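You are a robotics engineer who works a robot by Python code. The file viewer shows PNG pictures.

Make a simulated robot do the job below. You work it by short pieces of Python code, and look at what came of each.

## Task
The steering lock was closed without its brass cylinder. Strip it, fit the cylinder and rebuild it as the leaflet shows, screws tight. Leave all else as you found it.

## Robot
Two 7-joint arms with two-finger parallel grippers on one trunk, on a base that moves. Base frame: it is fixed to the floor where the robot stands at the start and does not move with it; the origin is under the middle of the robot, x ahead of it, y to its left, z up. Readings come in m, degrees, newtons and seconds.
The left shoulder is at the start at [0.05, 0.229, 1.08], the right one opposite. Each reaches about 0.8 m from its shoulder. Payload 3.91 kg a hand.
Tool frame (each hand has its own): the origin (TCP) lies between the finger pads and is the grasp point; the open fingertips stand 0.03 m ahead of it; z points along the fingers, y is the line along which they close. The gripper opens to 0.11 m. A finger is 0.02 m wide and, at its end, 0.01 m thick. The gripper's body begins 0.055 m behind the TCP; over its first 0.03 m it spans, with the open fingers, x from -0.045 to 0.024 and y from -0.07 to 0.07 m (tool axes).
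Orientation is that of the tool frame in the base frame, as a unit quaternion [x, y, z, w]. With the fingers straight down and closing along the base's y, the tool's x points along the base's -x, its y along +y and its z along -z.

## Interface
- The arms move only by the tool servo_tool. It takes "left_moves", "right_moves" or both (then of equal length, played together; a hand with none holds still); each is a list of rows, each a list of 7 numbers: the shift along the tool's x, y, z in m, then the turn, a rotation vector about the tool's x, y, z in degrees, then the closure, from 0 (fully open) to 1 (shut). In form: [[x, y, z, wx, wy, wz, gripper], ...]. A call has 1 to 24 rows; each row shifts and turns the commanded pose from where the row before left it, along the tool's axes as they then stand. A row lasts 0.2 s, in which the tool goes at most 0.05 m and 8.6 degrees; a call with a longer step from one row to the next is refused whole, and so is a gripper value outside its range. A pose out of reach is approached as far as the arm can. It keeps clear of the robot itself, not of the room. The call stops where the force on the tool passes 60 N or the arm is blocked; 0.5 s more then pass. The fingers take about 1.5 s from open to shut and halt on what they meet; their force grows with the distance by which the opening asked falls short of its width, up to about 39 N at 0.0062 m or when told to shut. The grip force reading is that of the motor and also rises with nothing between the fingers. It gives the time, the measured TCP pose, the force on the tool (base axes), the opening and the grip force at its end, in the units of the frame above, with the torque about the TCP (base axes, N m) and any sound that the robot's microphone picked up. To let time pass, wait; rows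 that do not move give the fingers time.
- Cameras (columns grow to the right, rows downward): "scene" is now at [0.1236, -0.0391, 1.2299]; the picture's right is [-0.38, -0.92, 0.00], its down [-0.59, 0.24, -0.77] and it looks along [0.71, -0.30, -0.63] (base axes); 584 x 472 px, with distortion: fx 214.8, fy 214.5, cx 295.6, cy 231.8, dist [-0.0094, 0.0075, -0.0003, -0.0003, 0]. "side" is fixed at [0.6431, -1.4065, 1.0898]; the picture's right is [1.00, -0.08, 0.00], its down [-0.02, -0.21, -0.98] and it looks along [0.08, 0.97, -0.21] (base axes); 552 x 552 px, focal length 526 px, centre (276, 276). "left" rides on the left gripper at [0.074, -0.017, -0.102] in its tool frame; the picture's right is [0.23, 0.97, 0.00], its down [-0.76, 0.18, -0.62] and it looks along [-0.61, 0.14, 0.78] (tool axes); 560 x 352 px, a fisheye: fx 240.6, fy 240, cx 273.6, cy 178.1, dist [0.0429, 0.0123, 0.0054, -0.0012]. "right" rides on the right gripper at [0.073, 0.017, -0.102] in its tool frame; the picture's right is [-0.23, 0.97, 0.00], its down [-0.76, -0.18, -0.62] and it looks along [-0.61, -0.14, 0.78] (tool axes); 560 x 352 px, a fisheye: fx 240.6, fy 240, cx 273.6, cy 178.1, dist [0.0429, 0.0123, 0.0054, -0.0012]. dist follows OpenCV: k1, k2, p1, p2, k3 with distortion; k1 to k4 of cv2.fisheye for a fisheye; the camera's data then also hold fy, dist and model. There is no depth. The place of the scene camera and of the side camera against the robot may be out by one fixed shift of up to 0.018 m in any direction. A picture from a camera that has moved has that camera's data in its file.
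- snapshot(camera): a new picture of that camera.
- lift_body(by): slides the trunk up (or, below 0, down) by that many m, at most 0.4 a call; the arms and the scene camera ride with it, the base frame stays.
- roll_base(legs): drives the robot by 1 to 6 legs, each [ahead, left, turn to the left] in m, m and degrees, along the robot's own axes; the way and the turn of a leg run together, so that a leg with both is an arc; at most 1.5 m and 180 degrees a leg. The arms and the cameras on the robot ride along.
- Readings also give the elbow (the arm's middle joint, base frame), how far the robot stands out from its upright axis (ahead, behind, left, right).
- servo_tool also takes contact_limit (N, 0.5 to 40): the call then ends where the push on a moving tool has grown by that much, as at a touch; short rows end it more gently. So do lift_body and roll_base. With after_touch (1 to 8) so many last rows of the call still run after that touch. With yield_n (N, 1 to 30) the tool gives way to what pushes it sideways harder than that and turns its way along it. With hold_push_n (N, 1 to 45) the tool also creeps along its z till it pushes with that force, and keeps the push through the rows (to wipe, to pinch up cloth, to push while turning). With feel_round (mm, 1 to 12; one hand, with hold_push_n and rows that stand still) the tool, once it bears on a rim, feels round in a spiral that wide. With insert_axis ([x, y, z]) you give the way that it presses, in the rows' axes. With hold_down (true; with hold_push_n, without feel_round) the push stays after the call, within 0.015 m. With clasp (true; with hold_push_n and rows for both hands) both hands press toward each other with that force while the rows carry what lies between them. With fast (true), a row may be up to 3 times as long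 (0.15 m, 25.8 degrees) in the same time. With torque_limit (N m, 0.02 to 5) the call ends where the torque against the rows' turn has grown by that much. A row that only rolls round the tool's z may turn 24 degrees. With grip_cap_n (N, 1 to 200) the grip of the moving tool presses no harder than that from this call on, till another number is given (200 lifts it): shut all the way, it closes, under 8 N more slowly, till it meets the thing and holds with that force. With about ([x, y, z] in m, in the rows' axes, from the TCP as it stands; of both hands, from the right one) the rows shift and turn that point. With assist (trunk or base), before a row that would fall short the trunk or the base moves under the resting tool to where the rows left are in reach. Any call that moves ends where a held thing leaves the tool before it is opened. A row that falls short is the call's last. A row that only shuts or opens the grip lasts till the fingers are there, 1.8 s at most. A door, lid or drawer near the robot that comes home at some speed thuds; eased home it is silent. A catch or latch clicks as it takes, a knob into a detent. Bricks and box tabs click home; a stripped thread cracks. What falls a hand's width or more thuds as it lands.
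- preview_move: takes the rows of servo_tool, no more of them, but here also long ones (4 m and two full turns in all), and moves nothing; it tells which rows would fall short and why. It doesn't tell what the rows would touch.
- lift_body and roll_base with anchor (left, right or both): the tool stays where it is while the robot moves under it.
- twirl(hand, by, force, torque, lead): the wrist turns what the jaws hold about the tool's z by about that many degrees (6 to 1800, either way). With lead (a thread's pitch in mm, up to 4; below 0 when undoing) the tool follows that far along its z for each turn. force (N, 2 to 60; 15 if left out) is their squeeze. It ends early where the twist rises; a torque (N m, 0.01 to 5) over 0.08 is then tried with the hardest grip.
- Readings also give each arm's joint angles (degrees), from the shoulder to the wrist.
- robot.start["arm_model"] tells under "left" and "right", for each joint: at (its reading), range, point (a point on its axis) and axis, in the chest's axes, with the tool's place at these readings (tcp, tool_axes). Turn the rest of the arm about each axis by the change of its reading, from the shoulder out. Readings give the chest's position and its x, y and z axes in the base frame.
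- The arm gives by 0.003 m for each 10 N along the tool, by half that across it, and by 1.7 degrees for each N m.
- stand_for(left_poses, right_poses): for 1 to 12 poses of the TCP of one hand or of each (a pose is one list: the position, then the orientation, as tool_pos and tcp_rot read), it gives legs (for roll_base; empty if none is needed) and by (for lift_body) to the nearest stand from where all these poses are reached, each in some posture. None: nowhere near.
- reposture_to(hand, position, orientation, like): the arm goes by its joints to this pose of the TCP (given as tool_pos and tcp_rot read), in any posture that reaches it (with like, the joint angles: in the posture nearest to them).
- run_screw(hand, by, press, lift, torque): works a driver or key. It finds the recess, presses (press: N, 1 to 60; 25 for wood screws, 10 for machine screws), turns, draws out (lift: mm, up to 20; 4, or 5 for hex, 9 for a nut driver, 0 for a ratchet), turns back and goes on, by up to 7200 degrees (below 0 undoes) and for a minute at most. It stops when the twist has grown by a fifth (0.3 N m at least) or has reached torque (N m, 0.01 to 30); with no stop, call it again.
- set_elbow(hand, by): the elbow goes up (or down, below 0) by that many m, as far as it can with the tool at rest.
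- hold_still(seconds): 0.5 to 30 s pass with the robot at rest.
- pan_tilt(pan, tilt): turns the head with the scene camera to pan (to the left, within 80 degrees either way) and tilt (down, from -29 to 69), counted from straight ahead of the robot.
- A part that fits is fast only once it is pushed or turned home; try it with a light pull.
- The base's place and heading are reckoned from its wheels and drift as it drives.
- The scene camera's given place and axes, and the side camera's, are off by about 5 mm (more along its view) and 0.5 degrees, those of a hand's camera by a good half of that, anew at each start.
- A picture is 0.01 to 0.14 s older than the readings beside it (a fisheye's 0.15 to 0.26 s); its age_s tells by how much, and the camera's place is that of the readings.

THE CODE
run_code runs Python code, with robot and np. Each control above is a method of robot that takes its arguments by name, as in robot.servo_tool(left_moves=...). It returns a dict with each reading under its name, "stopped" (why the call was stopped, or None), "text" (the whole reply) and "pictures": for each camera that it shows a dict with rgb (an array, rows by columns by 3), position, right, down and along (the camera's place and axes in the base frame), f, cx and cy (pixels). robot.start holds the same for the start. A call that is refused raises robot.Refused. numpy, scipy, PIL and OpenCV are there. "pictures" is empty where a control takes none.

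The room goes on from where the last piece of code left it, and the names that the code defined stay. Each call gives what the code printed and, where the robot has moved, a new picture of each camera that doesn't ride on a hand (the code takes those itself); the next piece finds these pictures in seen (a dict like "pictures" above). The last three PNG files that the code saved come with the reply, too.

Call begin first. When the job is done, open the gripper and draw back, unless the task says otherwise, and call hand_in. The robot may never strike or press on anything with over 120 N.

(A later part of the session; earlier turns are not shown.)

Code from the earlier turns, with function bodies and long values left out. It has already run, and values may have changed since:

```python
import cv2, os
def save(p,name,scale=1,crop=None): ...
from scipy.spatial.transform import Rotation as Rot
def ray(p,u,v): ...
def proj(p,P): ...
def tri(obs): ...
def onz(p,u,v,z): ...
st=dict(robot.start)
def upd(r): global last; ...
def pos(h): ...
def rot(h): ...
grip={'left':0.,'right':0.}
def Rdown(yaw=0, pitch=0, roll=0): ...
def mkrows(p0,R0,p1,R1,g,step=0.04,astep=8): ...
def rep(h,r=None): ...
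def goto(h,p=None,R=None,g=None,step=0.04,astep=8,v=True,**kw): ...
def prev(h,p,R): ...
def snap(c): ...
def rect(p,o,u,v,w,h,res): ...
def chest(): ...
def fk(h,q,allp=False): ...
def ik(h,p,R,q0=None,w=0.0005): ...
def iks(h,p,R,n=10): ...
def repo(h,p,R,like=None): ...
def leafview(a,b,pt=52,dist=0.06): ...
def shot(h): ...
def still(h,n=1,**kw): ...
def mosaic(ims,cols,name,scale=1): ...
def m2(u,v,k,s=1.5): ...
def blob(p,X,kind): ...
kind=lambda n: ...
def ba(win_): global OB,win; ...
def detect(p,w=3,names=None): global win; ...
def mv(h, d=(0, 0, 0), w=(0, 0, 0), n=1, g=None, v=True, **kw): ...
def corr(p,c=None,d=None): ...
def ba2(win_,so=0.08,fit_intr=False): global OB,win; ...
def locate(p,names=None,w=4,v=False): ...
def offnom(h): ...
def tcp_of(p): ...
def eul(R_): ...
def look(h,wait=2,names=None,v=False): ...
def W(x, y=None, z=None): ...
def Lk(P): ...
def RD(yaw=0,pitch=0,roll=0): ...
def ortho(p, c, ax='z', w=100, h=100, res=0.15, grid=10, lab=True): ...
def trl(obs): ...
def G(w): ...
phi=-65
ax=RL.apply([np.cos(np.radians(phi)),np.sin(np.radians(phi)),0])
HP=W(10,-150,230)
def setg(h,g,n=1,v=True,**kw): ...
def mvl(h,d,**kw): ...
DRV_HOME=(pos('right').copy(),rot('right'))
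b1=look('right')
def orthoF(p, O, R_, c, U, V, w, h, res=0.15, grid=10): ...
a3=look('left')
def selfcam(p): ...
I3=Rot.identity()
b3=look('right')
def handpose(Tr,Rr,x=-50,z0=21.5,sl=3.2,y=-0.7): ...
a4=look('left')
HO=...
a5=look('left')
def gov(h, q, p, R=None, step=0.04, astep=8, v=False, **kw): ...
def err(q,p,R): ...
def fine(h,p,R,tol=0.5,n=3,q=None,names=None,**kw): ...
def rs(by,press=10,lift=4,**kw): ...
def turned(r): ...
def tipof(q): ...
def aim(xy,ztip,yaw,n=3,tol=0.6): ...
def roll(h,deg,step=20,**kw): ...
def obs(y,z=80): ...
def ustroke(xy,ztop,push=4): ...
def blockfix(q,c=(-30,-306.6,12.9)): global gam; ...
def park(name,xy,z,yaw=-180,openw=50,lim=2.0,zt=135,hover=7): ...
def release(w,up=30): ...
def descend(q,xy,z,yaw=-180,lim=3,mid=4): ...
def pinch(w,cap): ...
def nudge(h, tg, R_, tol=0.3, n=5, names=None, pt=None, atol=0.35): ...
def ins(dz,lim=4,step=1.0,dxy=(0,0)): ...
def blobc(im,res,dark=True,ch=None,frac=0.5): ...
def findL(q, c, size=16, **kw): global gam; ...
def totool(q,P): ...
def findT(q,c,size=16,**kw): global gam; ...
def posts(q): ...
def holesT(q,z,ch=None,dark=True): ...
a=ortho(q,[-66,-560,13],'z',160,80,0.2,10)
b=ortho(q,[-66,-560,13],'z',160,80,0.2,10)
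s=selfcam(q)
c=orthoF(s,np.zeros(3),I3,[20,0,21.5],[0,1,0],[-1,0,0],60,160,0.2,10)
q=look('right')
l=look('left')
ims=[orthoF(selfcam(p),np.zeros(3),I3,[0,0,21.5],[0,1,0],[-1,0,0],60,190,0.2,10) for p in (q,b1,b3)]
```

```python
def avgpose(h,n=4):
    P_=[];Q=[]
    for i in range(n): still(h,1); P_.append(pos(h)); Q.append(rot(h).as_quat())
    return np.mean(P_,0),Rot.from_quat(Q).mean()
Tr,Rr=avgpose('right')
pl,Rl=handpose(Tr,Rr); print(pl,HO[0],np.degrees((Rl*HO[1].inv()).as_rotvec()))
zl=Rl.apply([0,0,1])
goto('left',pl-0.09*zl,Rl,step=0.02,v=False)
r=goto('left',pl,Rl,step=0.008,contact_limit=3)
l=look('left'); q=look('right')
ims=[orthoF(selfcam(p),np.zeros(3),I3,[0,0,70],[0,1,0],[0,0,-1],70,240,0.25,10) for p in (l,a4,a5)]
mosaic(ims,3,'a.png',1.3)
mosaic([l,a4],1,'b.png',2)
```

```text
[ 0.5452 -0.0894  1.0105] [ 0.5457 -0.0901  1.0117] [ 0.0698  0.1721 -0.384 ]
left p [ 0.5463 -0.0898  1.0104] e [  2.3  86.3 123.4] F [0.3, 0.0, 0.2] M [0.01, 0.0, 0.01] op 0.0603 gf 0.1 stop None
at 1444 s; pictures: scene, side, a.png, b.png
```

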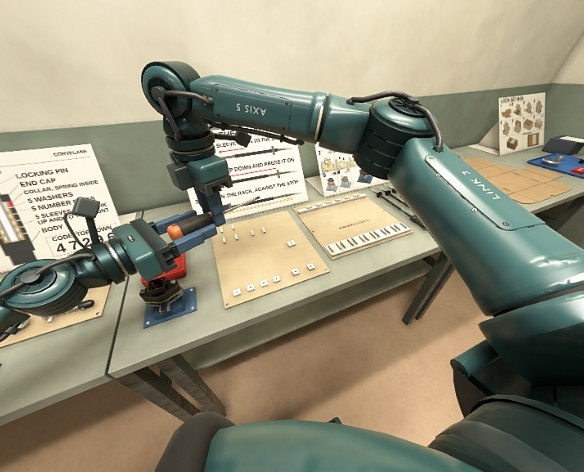

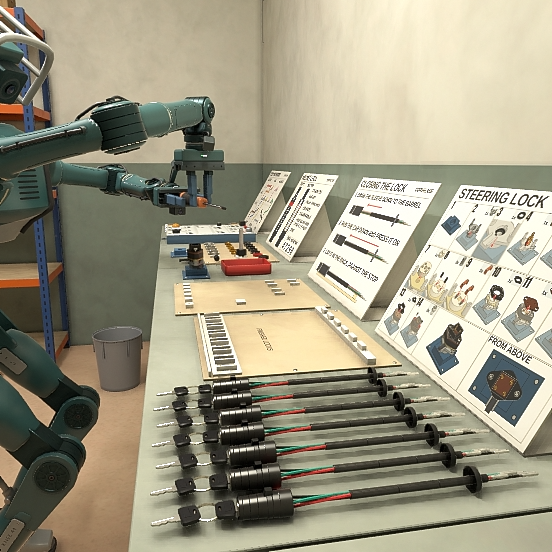

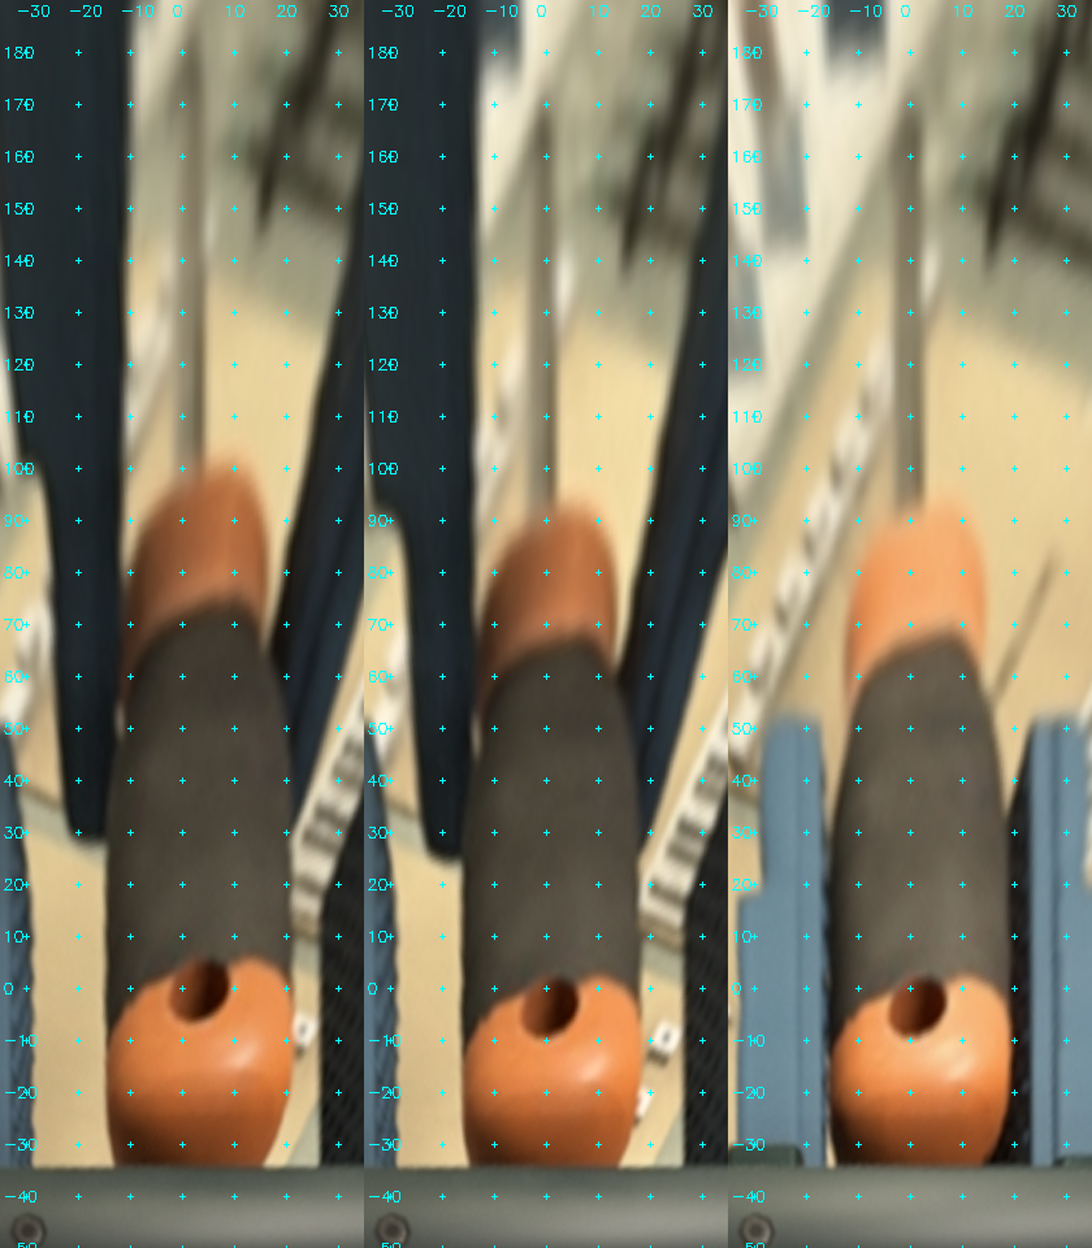

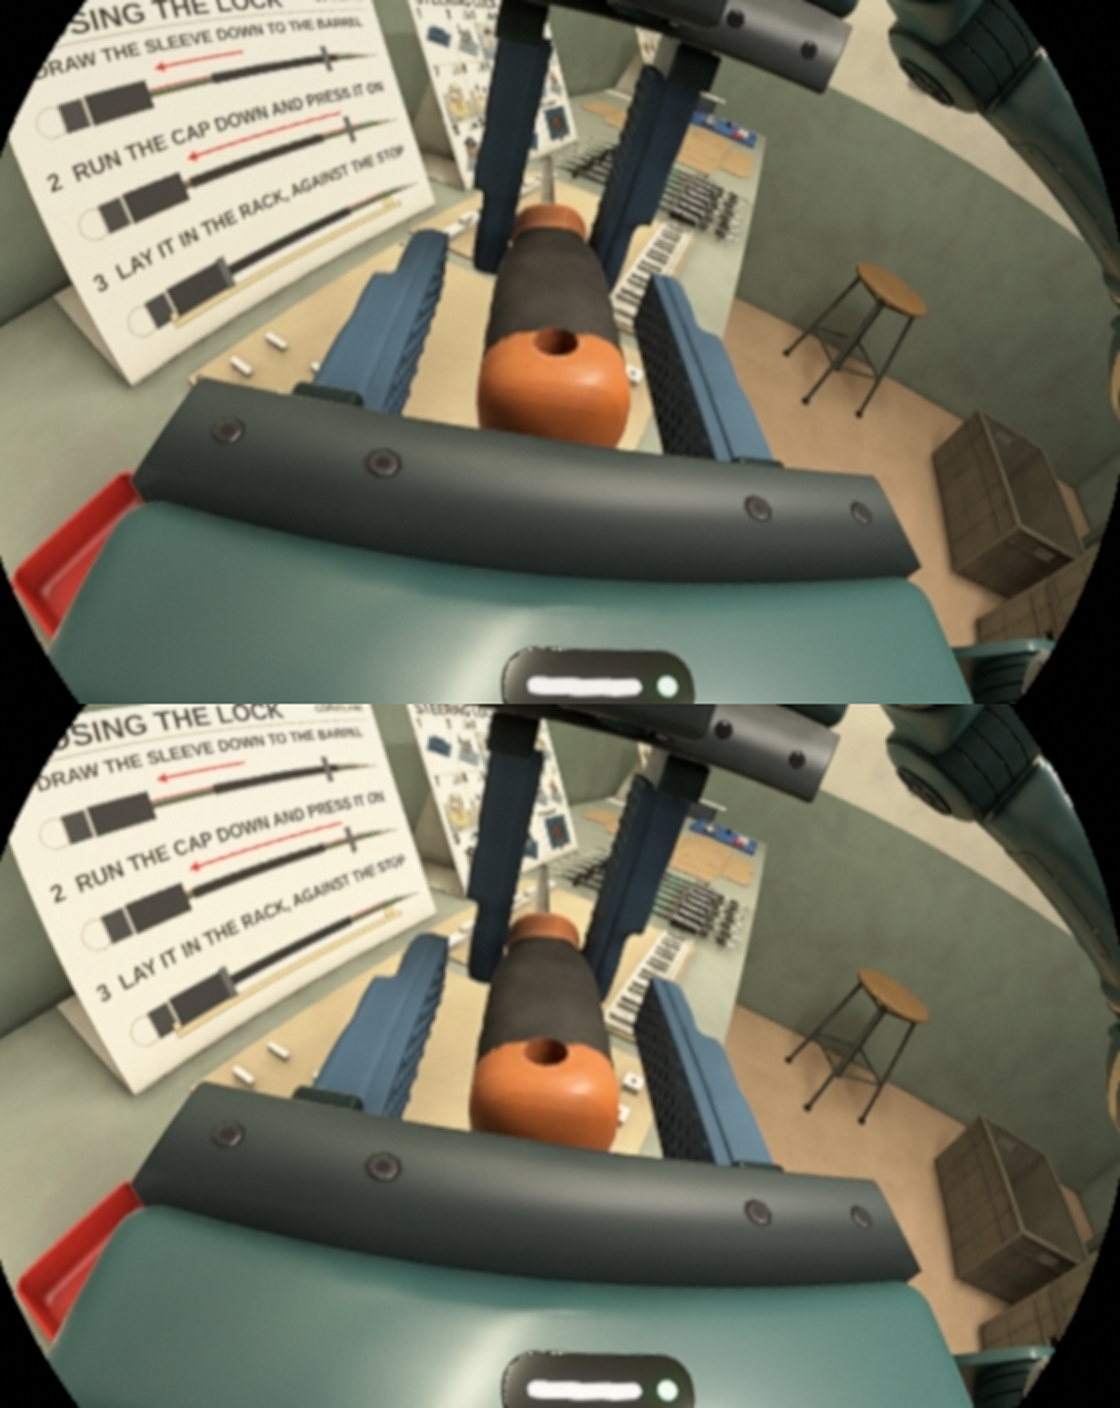

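```python
def tmv(h,d,w=(0,0,0),n=1,**kw):
    row=[*(np.array(d,float)*0.001/n),*(np.array(w,float)/n),grip[h]]
    return upd(robot.servo_tool(**{h+'_moves':[[float(x) for x in row]]*n},**kw))
tmv('left',[2.1,1.2,0],[0,0.45,0])
l=look('left')
ims=[orthoF(selfcam(p),np.zeros(3),I3,[0,0,70],[0,1,0],[0,0,-1],70,240,0.25,10) for p in (l,a4,a5)]
mosaic(ims,3,'a.png',1.3)
```

```text
at 1445 s; pictures: scene, side, a.png
```

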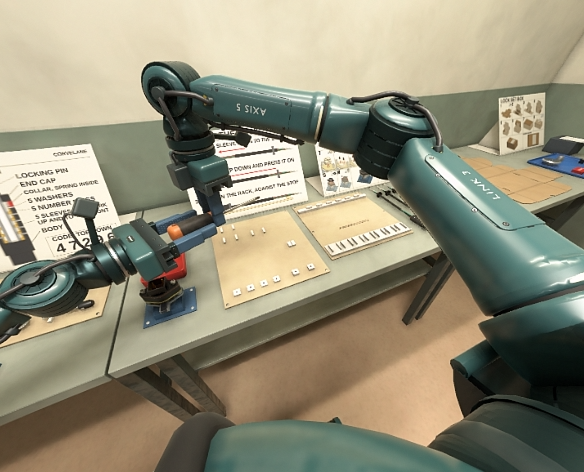

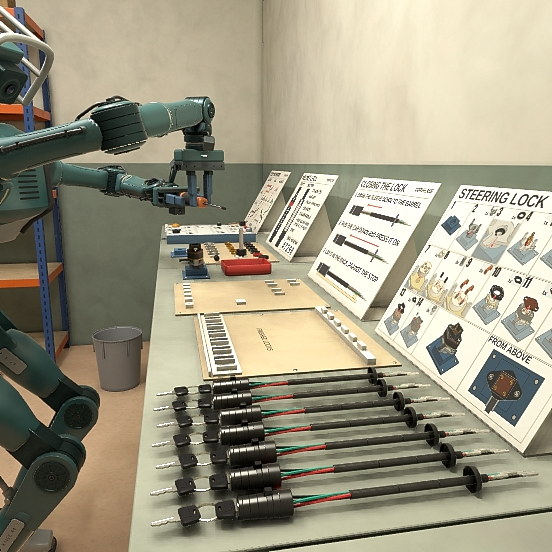

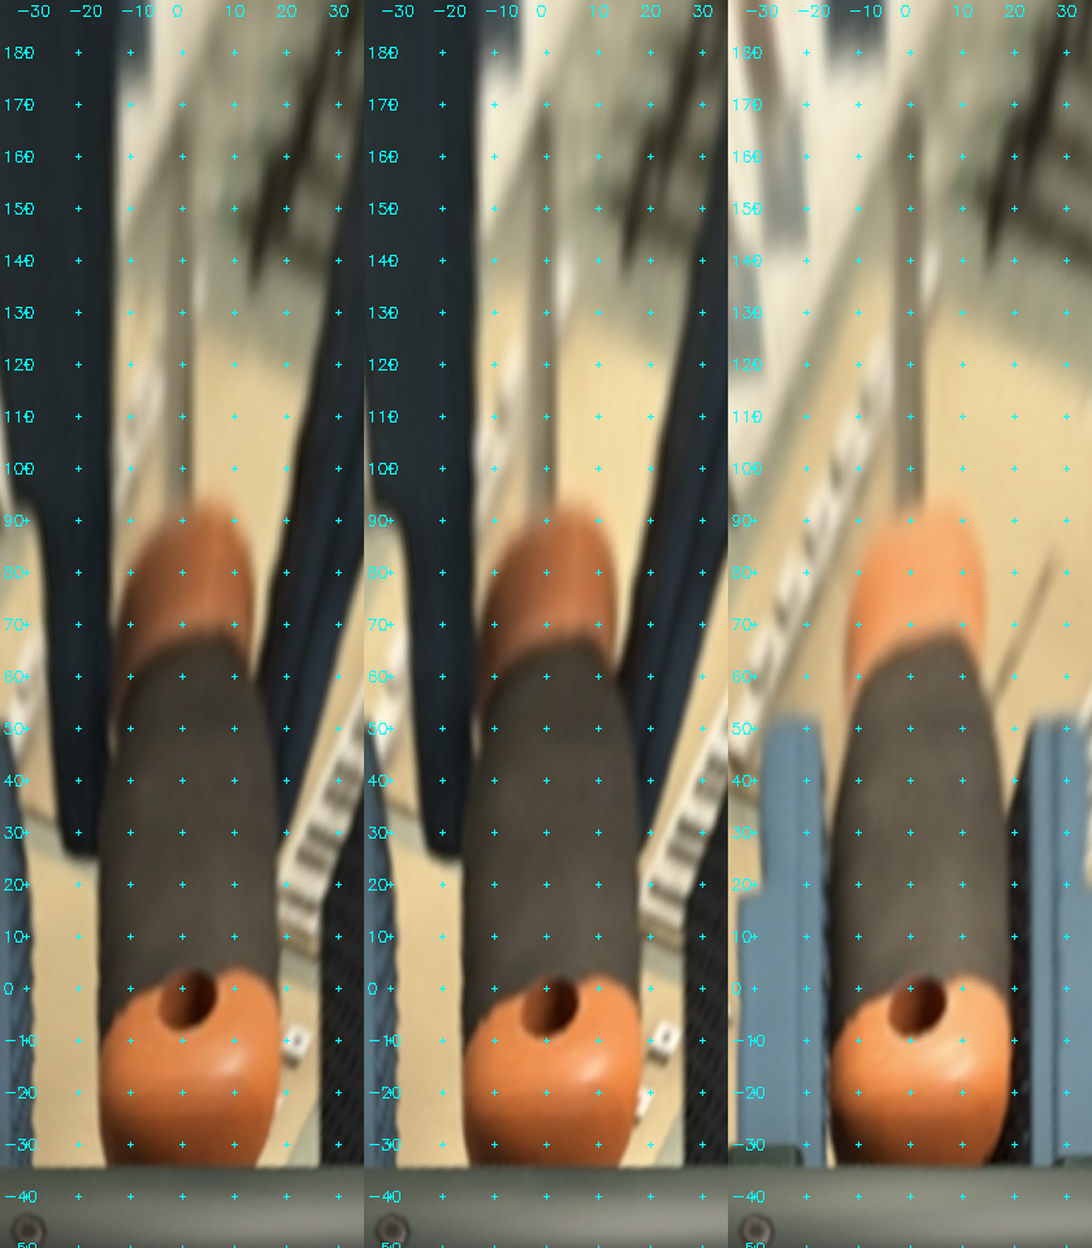

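```python
setg('left',G(38),1,v=False); setg('left',1.0,3,grip_cap_n=200); rep('right')
HO2=(*avgpose('left',3),*avgpose('right',3))
assert 0.025<st['left_opening']<0.035
setg('right',G(31),1,v=False); setg('right',G(50),2)
mvl('right',[0,0,60],n=4)
l=look('left'); a6=l
ims=[orthoF(selfcam(p),np.zeros(3),I3,[0,0,70],[0,1,0],[0,0,-1],70,240,0.25,10) for p in (l,a5)]
mosaic(ims,2,'a.png',1.3)
goto('right',W(10,-330,260),RD(-150),step=0.03)
```

```text
left p [ 0.5441 -0.09    1.0116] e [  4.2  87.  125.4] F [1.3, 0.3, -0.1] M [-0.02, -0.02, 0.03] op 0.0326 gf 38.7 stop None 
right p [ 0.5703 -0.1326  1.0296] e [  0.   -0.3 121.1] F [-0.5, -0.3, -0.5] M [-0.02, 0.04, 0.0] op 0.0263 gf 38.8 stop None 
right p [ 0.5706 -0.1324  1.0297] e [  0.4   0.1 120.5] F [0.1, -0.6, 0.1] M [0.01, 0.01, 0.03] op 0.0504 gf 0.0 stop None 
right p [ 0.5705 -0.1321  1.0896] e [  0.4   0.1 120.5] F [0.0, -0.1, -0.2] M [-0.01, -0.01, -0.03] op 0.0504 gf 0.0 stop None 
right p [ 0.5886 -0.3138  1.0591] e [  -0.     0.6 -143.6] F [0.6, 0.0, 0.0] M [0.0, 0.0, -0.01] op 0.0504 gf 0.0 stop None
at 1455 s; pictures: scene, side, a.png
```

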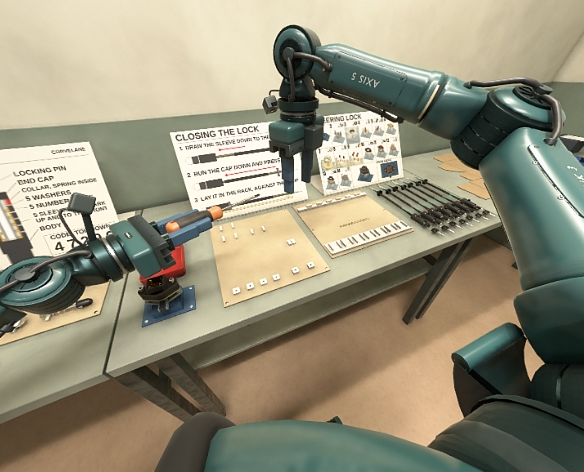

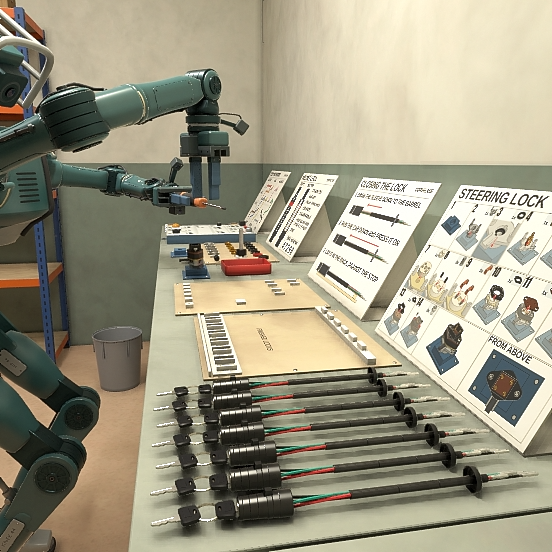

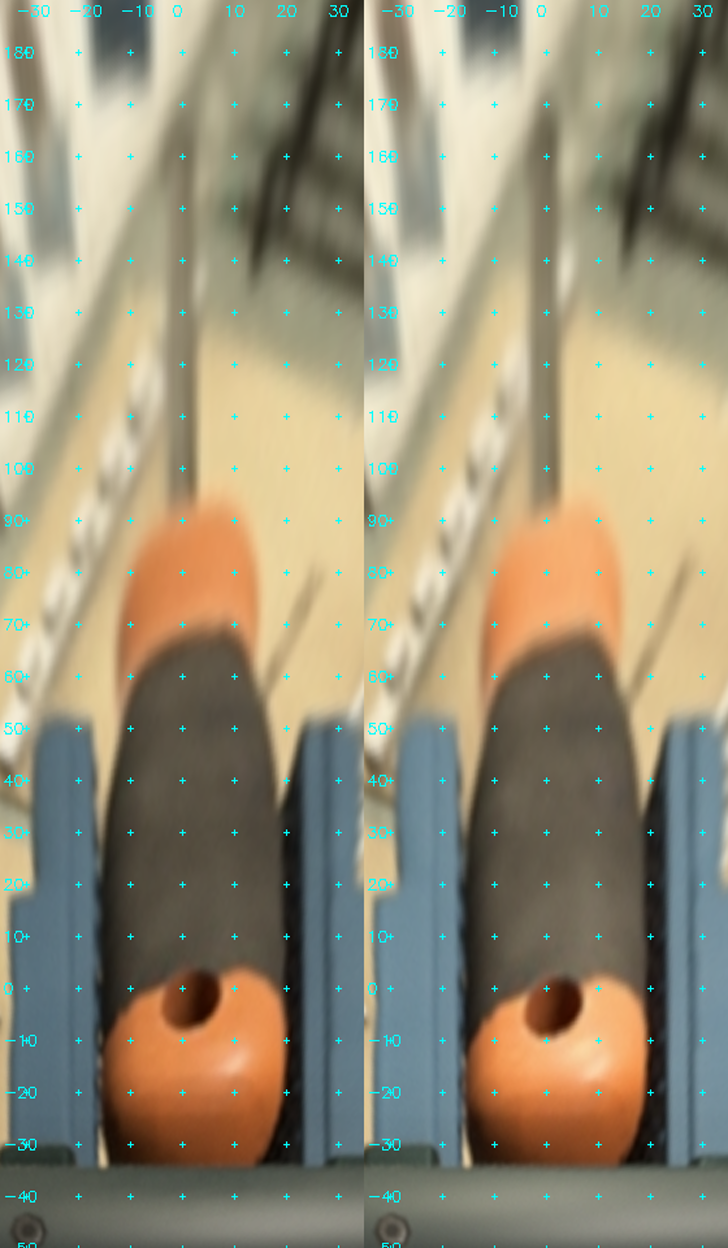

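```python
goto('left',W(-10,20,310),RD(phi+180,-45),step=0.025,astep=6)
goto('left',W(0,29,285),RD(90),step=0.02,astep=6)
setg('right',G(100),2,v=False)
goto('right',W(-60,-250,170),RD(-60,10),step=0.03,astep=7)
goto('right',W(-100,-60,110),RD(-20,40),step=0.025,astep=6)
goto('right',W(-75,0,77),RD(0,48),step=0.015,astep=5,contact_limit=4)
print(st['left_joint angles'],st['right_joint angles'])
q=look('right'); l=look('left'); print(q['n'],l['n'],Lk(q['T']),Lk(q['position']),tipof(l))
mosaic([q,l],1,'b.png',2)
```

```text
left p [0.5324 0.0333 1.1118] e [  0.4  44.9 121.2] F [0.1, 0.7, -1.0] M [0.01, 0.02, -0.04] op 0.0325 gf 38.6 stop None 
left p [0.5416 0.0464 1.0838] e [-0.4 -0.4 96. ] F [0.6, 0.6, -1.1] M [0.01, 0.0, -0.01] op 0.0325 gf 38.2 stop None 
right p [ 0.5107 -0.2399  0.9691] e [ -0.4 -10.  -53.4] F [0.3, -0.2, -0.8] M [0.01, 0.0, 0.01] op 0.1002 gf 0.0 stop None 
right p [ 0.4524 -0.054   0.9101] e [  0.2 -40.2 -14.3] F [0.2, -0.4, -0.1] M [0.0, 0.01, 0.02] op 0.1002 gf 0.0 stop None 
right p [0.472  0.0087 0.8765] e [ -0.1 -47.7   5.8] F [-1.0, 0.0, 0.0] M [-0.04, -0.03, -0.02] op 0.1002 gf 0.0 stop None 
[136.3, 26.2, -125.3, 82.2, -49.0, 86.9, -47.3] [101.9, -14.4, -111.7, 97.6, -125.9, 84.7, -59.9]
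3 3 [-73.2251  -0.0487  75.7537] [-198.9368   14.0885   90.5101] [  1.9495  30.6676 114.9697]
at 1470 s; pictures: scene, side, b.png
```

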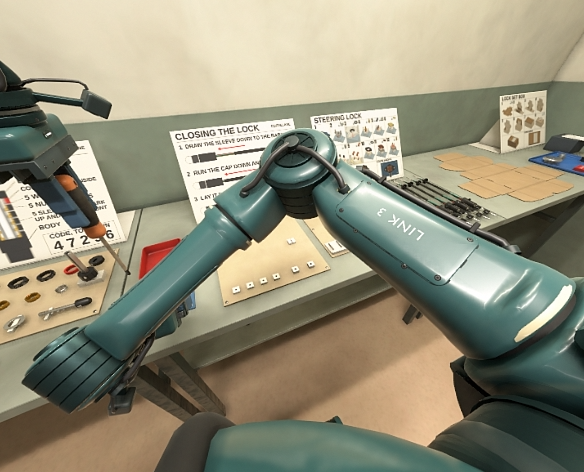

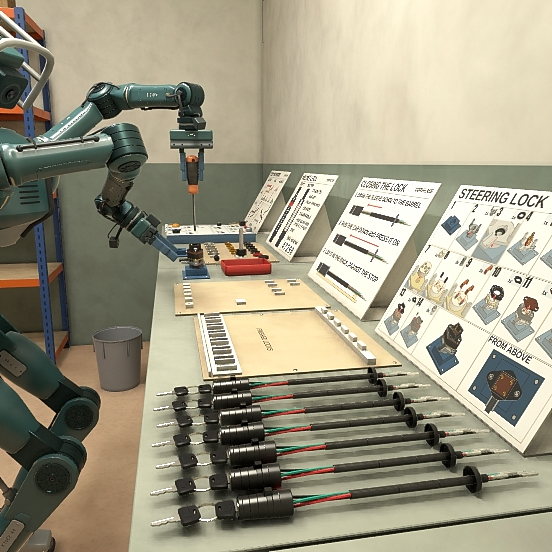

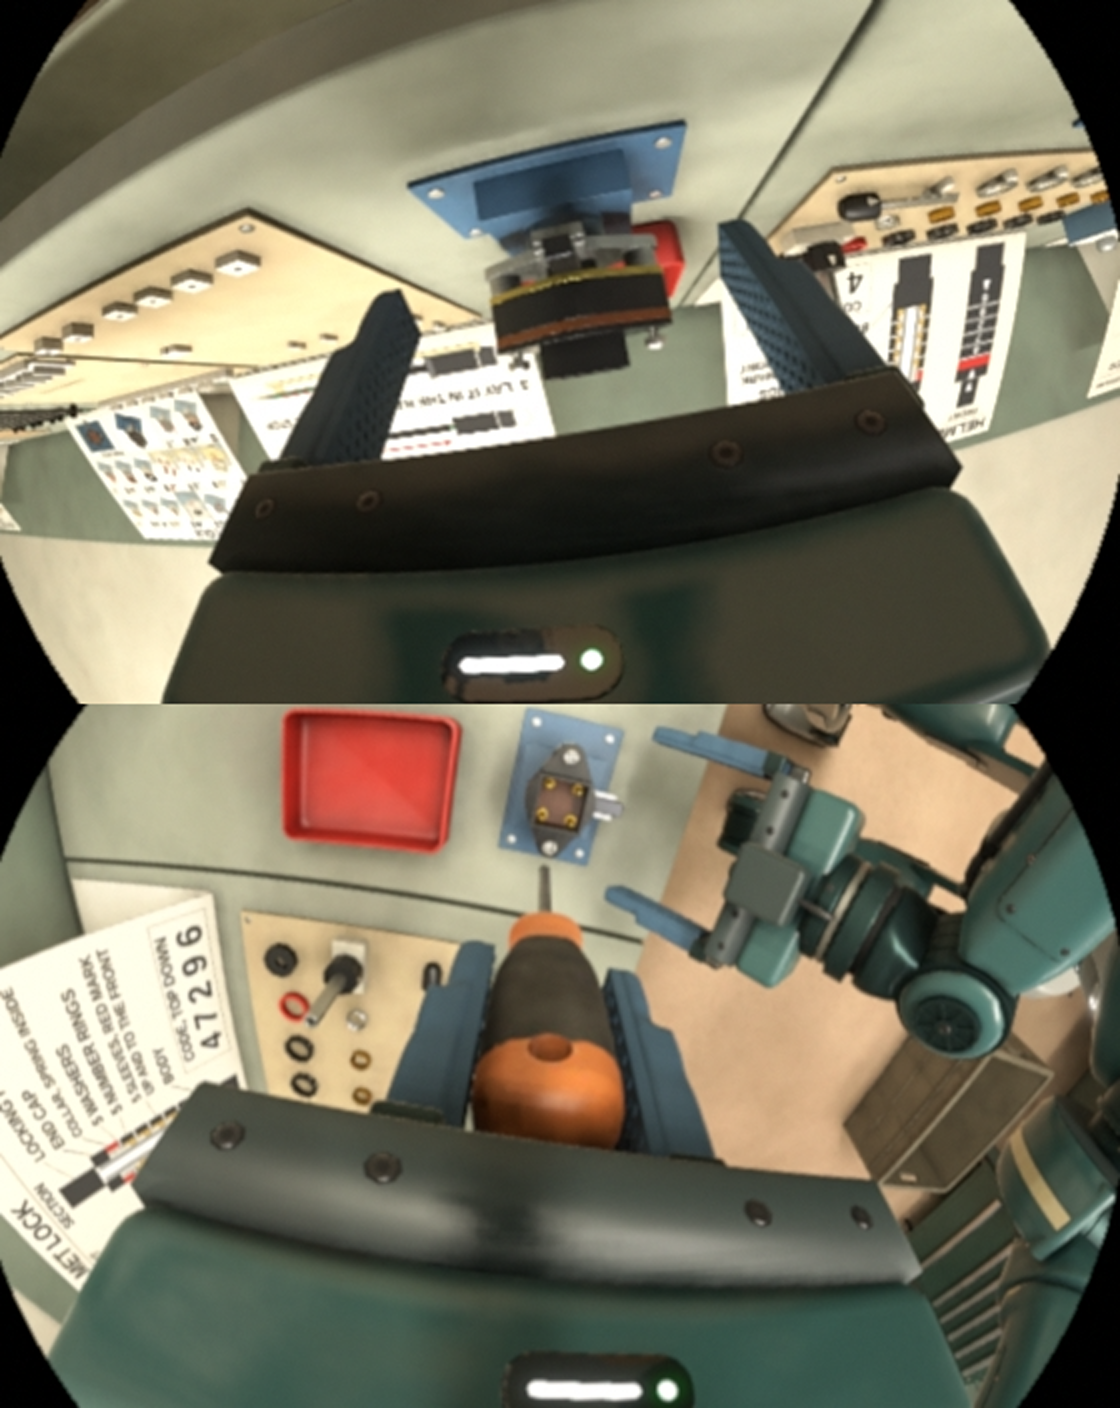

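```python
ims=[];TT=[]
l=aim((0.3,29.2),90,90)
cur=90
for yw in (0,90,180,270):
    roll('left',yw-cur,24) if yw!=cur else None; cur=yw
    l=look('left',3); o=look('right',1); t_=tipof(l); print(yw,t_.round(2),l['n'],o['n'],eul(l['R']).round(2))
    gam=0.7; im=ortho(o,[t_[0],29,86],'x',20,30,0.06,2); gam=1
    cv2.drawMarker(im,(int((29+10-t_[1])/0.06),int((86+15-t_[2])/0.06)),(255,0,0),cv2.MARKER_CROSS,15,1); ims.append(im); TT.append((l,o))
mosaic(ims,4,'a.png',1.4)
```

```text
aim [ 0.08 -0.43  1.16] [ 0.29 -0.5   0.08] 3 2
0 [ 0.11 28.63 91.76] 10 3 [ 0.03 -0.31  6.27]
90 [-0.18 28.79 91.41] 3 3 [-0.4  -0.07 95.8 ]
180 [-1.39 27.75 90.65] 9 3 [   0.07    0.28 -174.19]
270 [-0.76 27.76 90.05] 3 3 [  0.25   0.05 -84.26]
at 1482 s; pictures: scene, side, a.png
```

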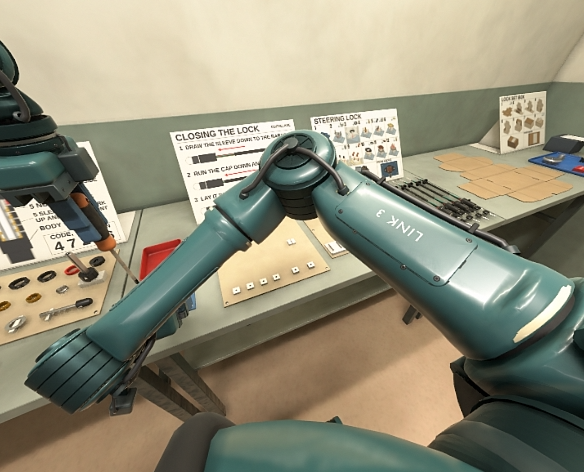

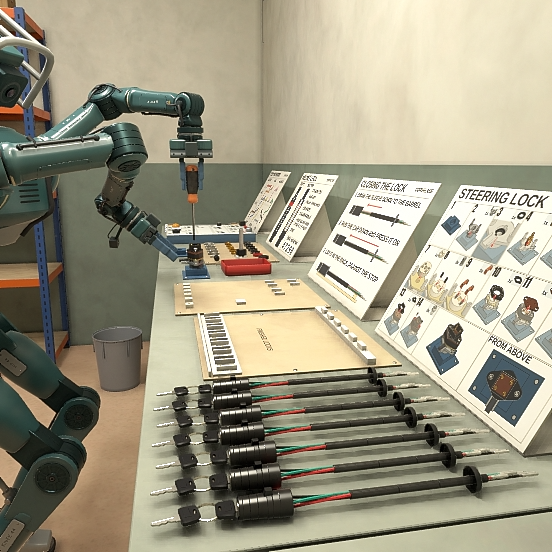

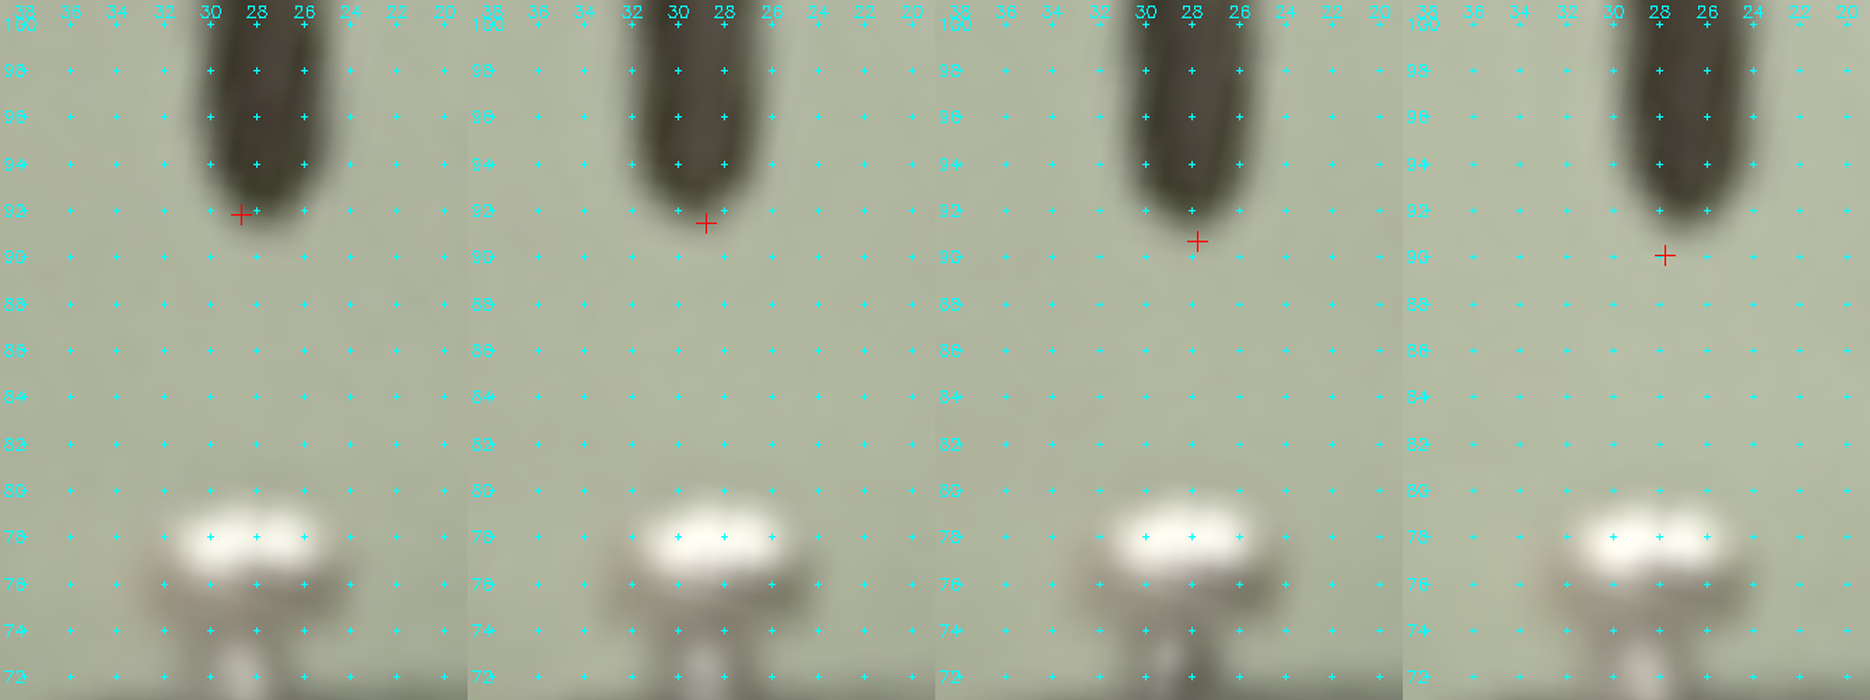

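```python
TIPV=np.array([-0.63,-0.5,169.3])
def tipof(q): return Lk(q['T']+q['R'].apply(TIPV*0.001))
ims=[]
for y in (29,-29):
    for l,o in TT:
        ims.append(ortho(l,[0,y,78],'z',20,20,0.06,2))
mosaic(ims,4,'a.png',1.4)
o=look('right'); save(ortho(o,[0,0,70],'x',90,40,0.08,2),'b.png',1.6)
```

```text
at 1483 s; pictures: scene, side, a.png, b.png
```

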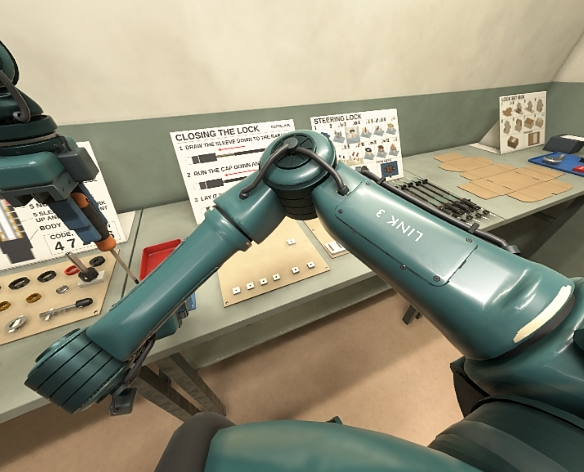

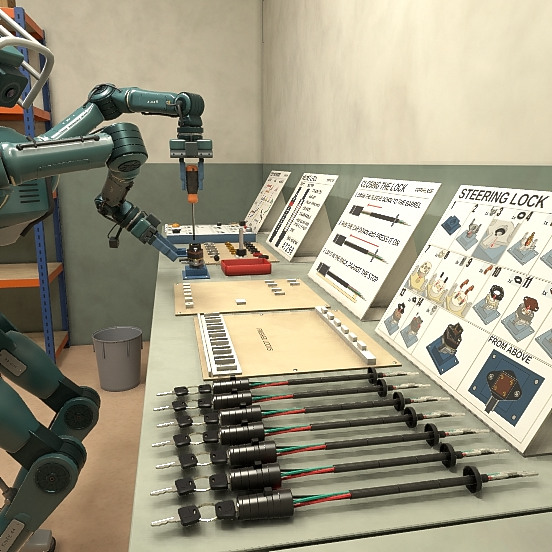

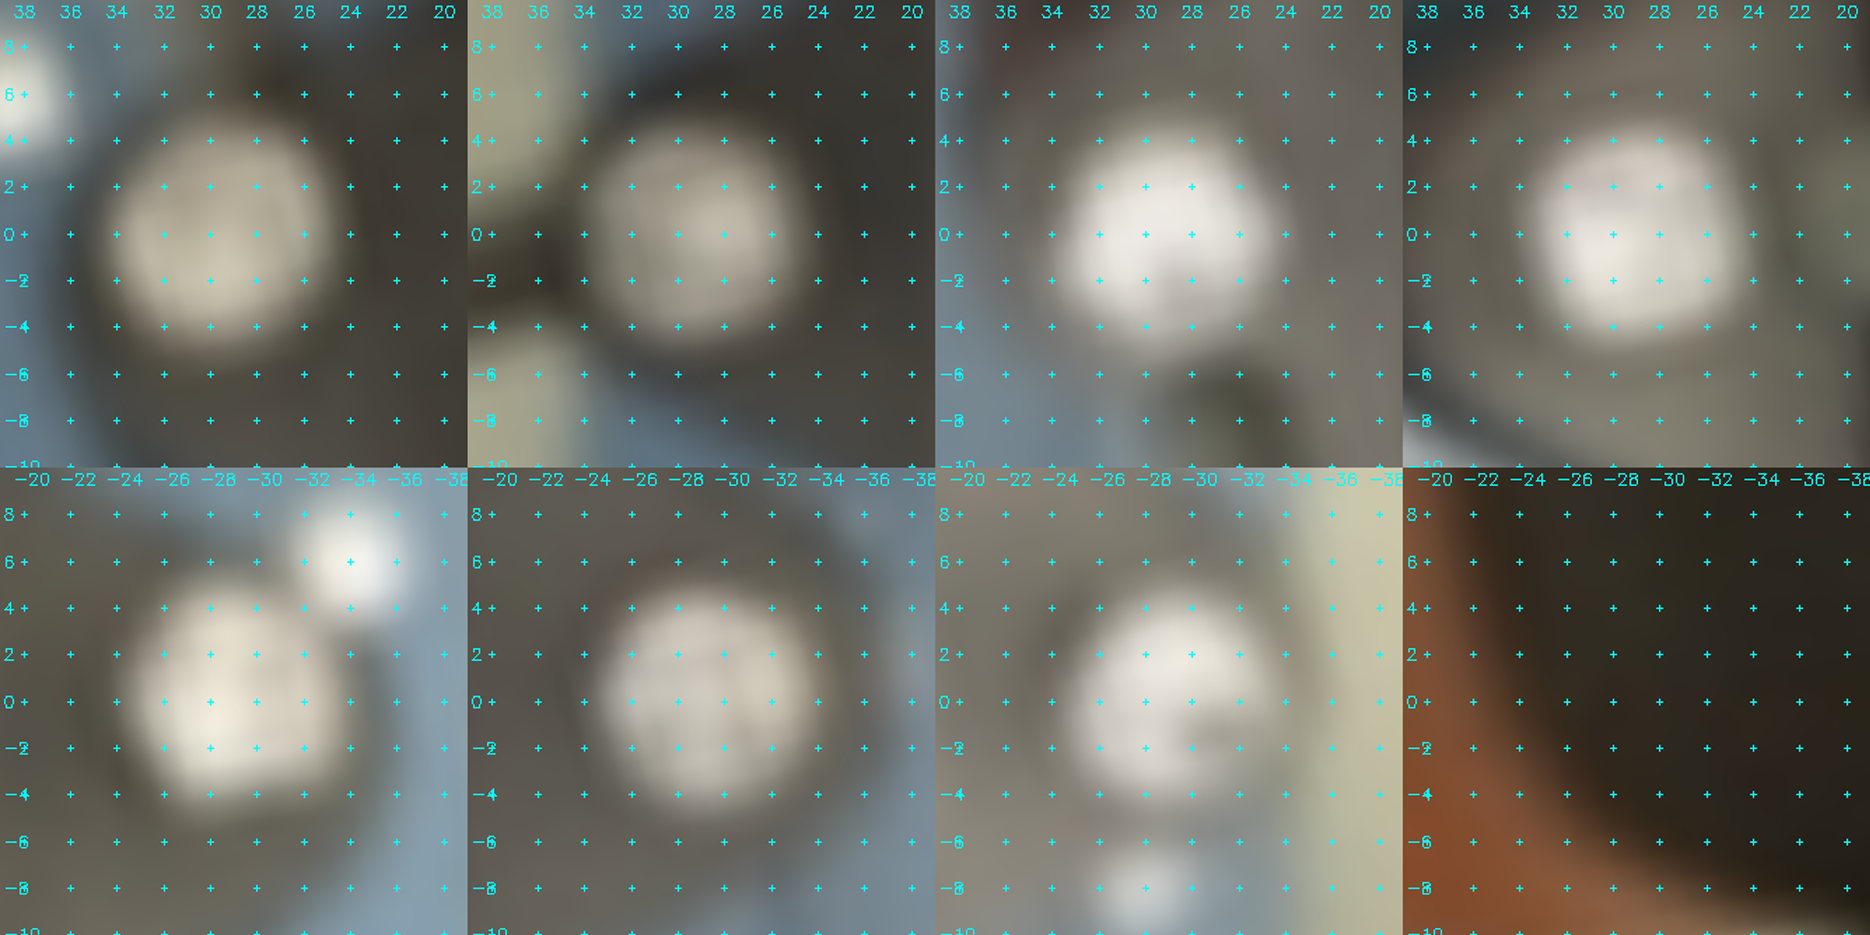

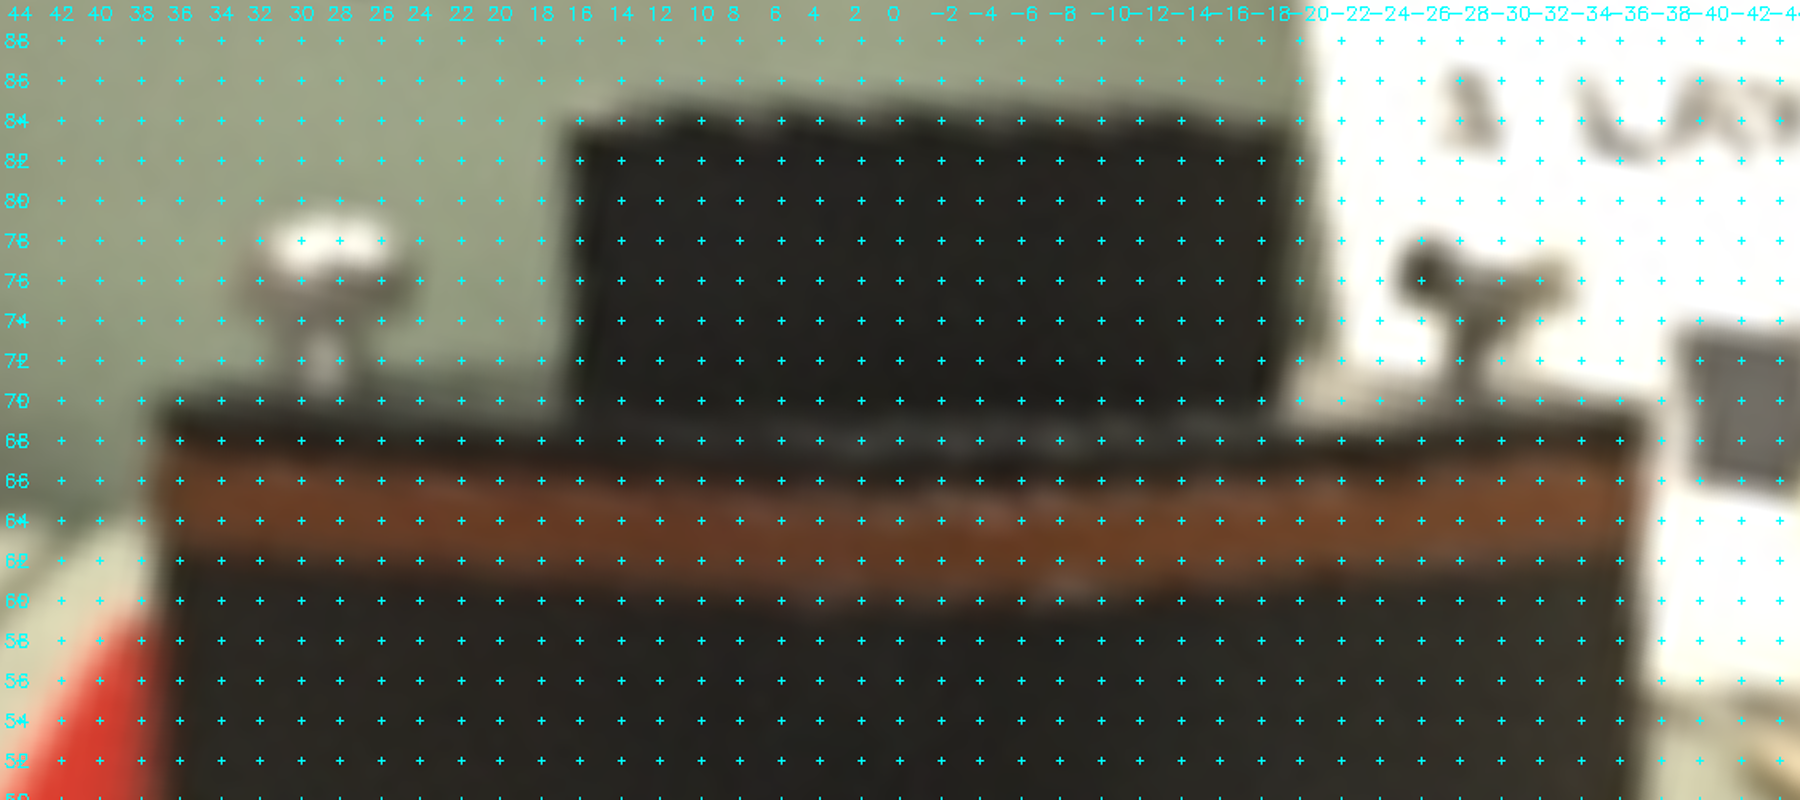

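```python
def aim(xy,ztip,yaw,n=4,tol=0.5):
    R_=RD(yaw)
    for i in range(n+1):
        l=look('left'); e=tipof(l)-np.array([*xy,ztip]); a=np.degrees((l['R']*R_.inv()).as_rotvec())
        if i==n or (np.abs(e[:2]).max()<tol and abs(e[2])<1.5 and np.abs(a[:2]).max()<0.6): break
        if np.abs(a[:2]).max()>0.6 or abs(a[2])>3: gov('left',l,W(*xy,ztip)-R_.apply(TIPV*0.001),R_)
        else: mvl('left',-e*0.8,v=False)
    print('aim',e.round(2),a.round(2),l['n'],i); return l
def extra(r): return [l for l in r['text'].split('\n') if not l.startswith(('left_','right_','chest','trunk','robot x','stands','head','time'))]
def setin(xy,ztop,yaw=275):
    l=aim(xy,ztop+3.5,yaw)
    r=mvl('left',[0,0,-8],n=8,contact_limit=2.5,v=False); t1=tipof(look('left',1))
    if np.hypot(*(t1[:2]-xy))>1.8 or t1[2]>ztop+0.6 or t1[2]<ztop-4.5: print('not in',t1,r['stopped']); mvl('left',[0,0,6],v=False); return None
    return t1
XL=np.array([0,29.1]); XR=np.array([0.2,-29.1])
t1=setin(XL,79.4); print(t1); i0=obs(29)
if t1 is not None:
    r=roll('left',-285,15,hold_push_n=4,torque_limit=0.2,about=[float(x) for x in TIPV*0.001]); t2=tipof(look('left',1)); print(t2,st['left_force'],st['left_moment'],r['stopped'],extra(r),eul(rot('left')))
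    i1=obs(29)
    mvl('left',[0,0,8],n=4,v=False); i2=obs(29)
    mosaic([i0,i1,i2],3,'a.png',1.8)
```

```text
aim [-0.38  1.08  0.46] [ 0.02 -0.27  0.43] 3 4
[-0.2443 29.1843 75.8045]
[-0.4422 29.2003 74.814 ] [-0.4, -0.5, 2.8] [-0.01, -0.04, 0.04] None ["left joints allow a turn about the tool's z of: [40.0, -320.0]"] [-0.2292 -0.0076 -3.7839]
at 1496 s; pictures: scene, side, a.png
```

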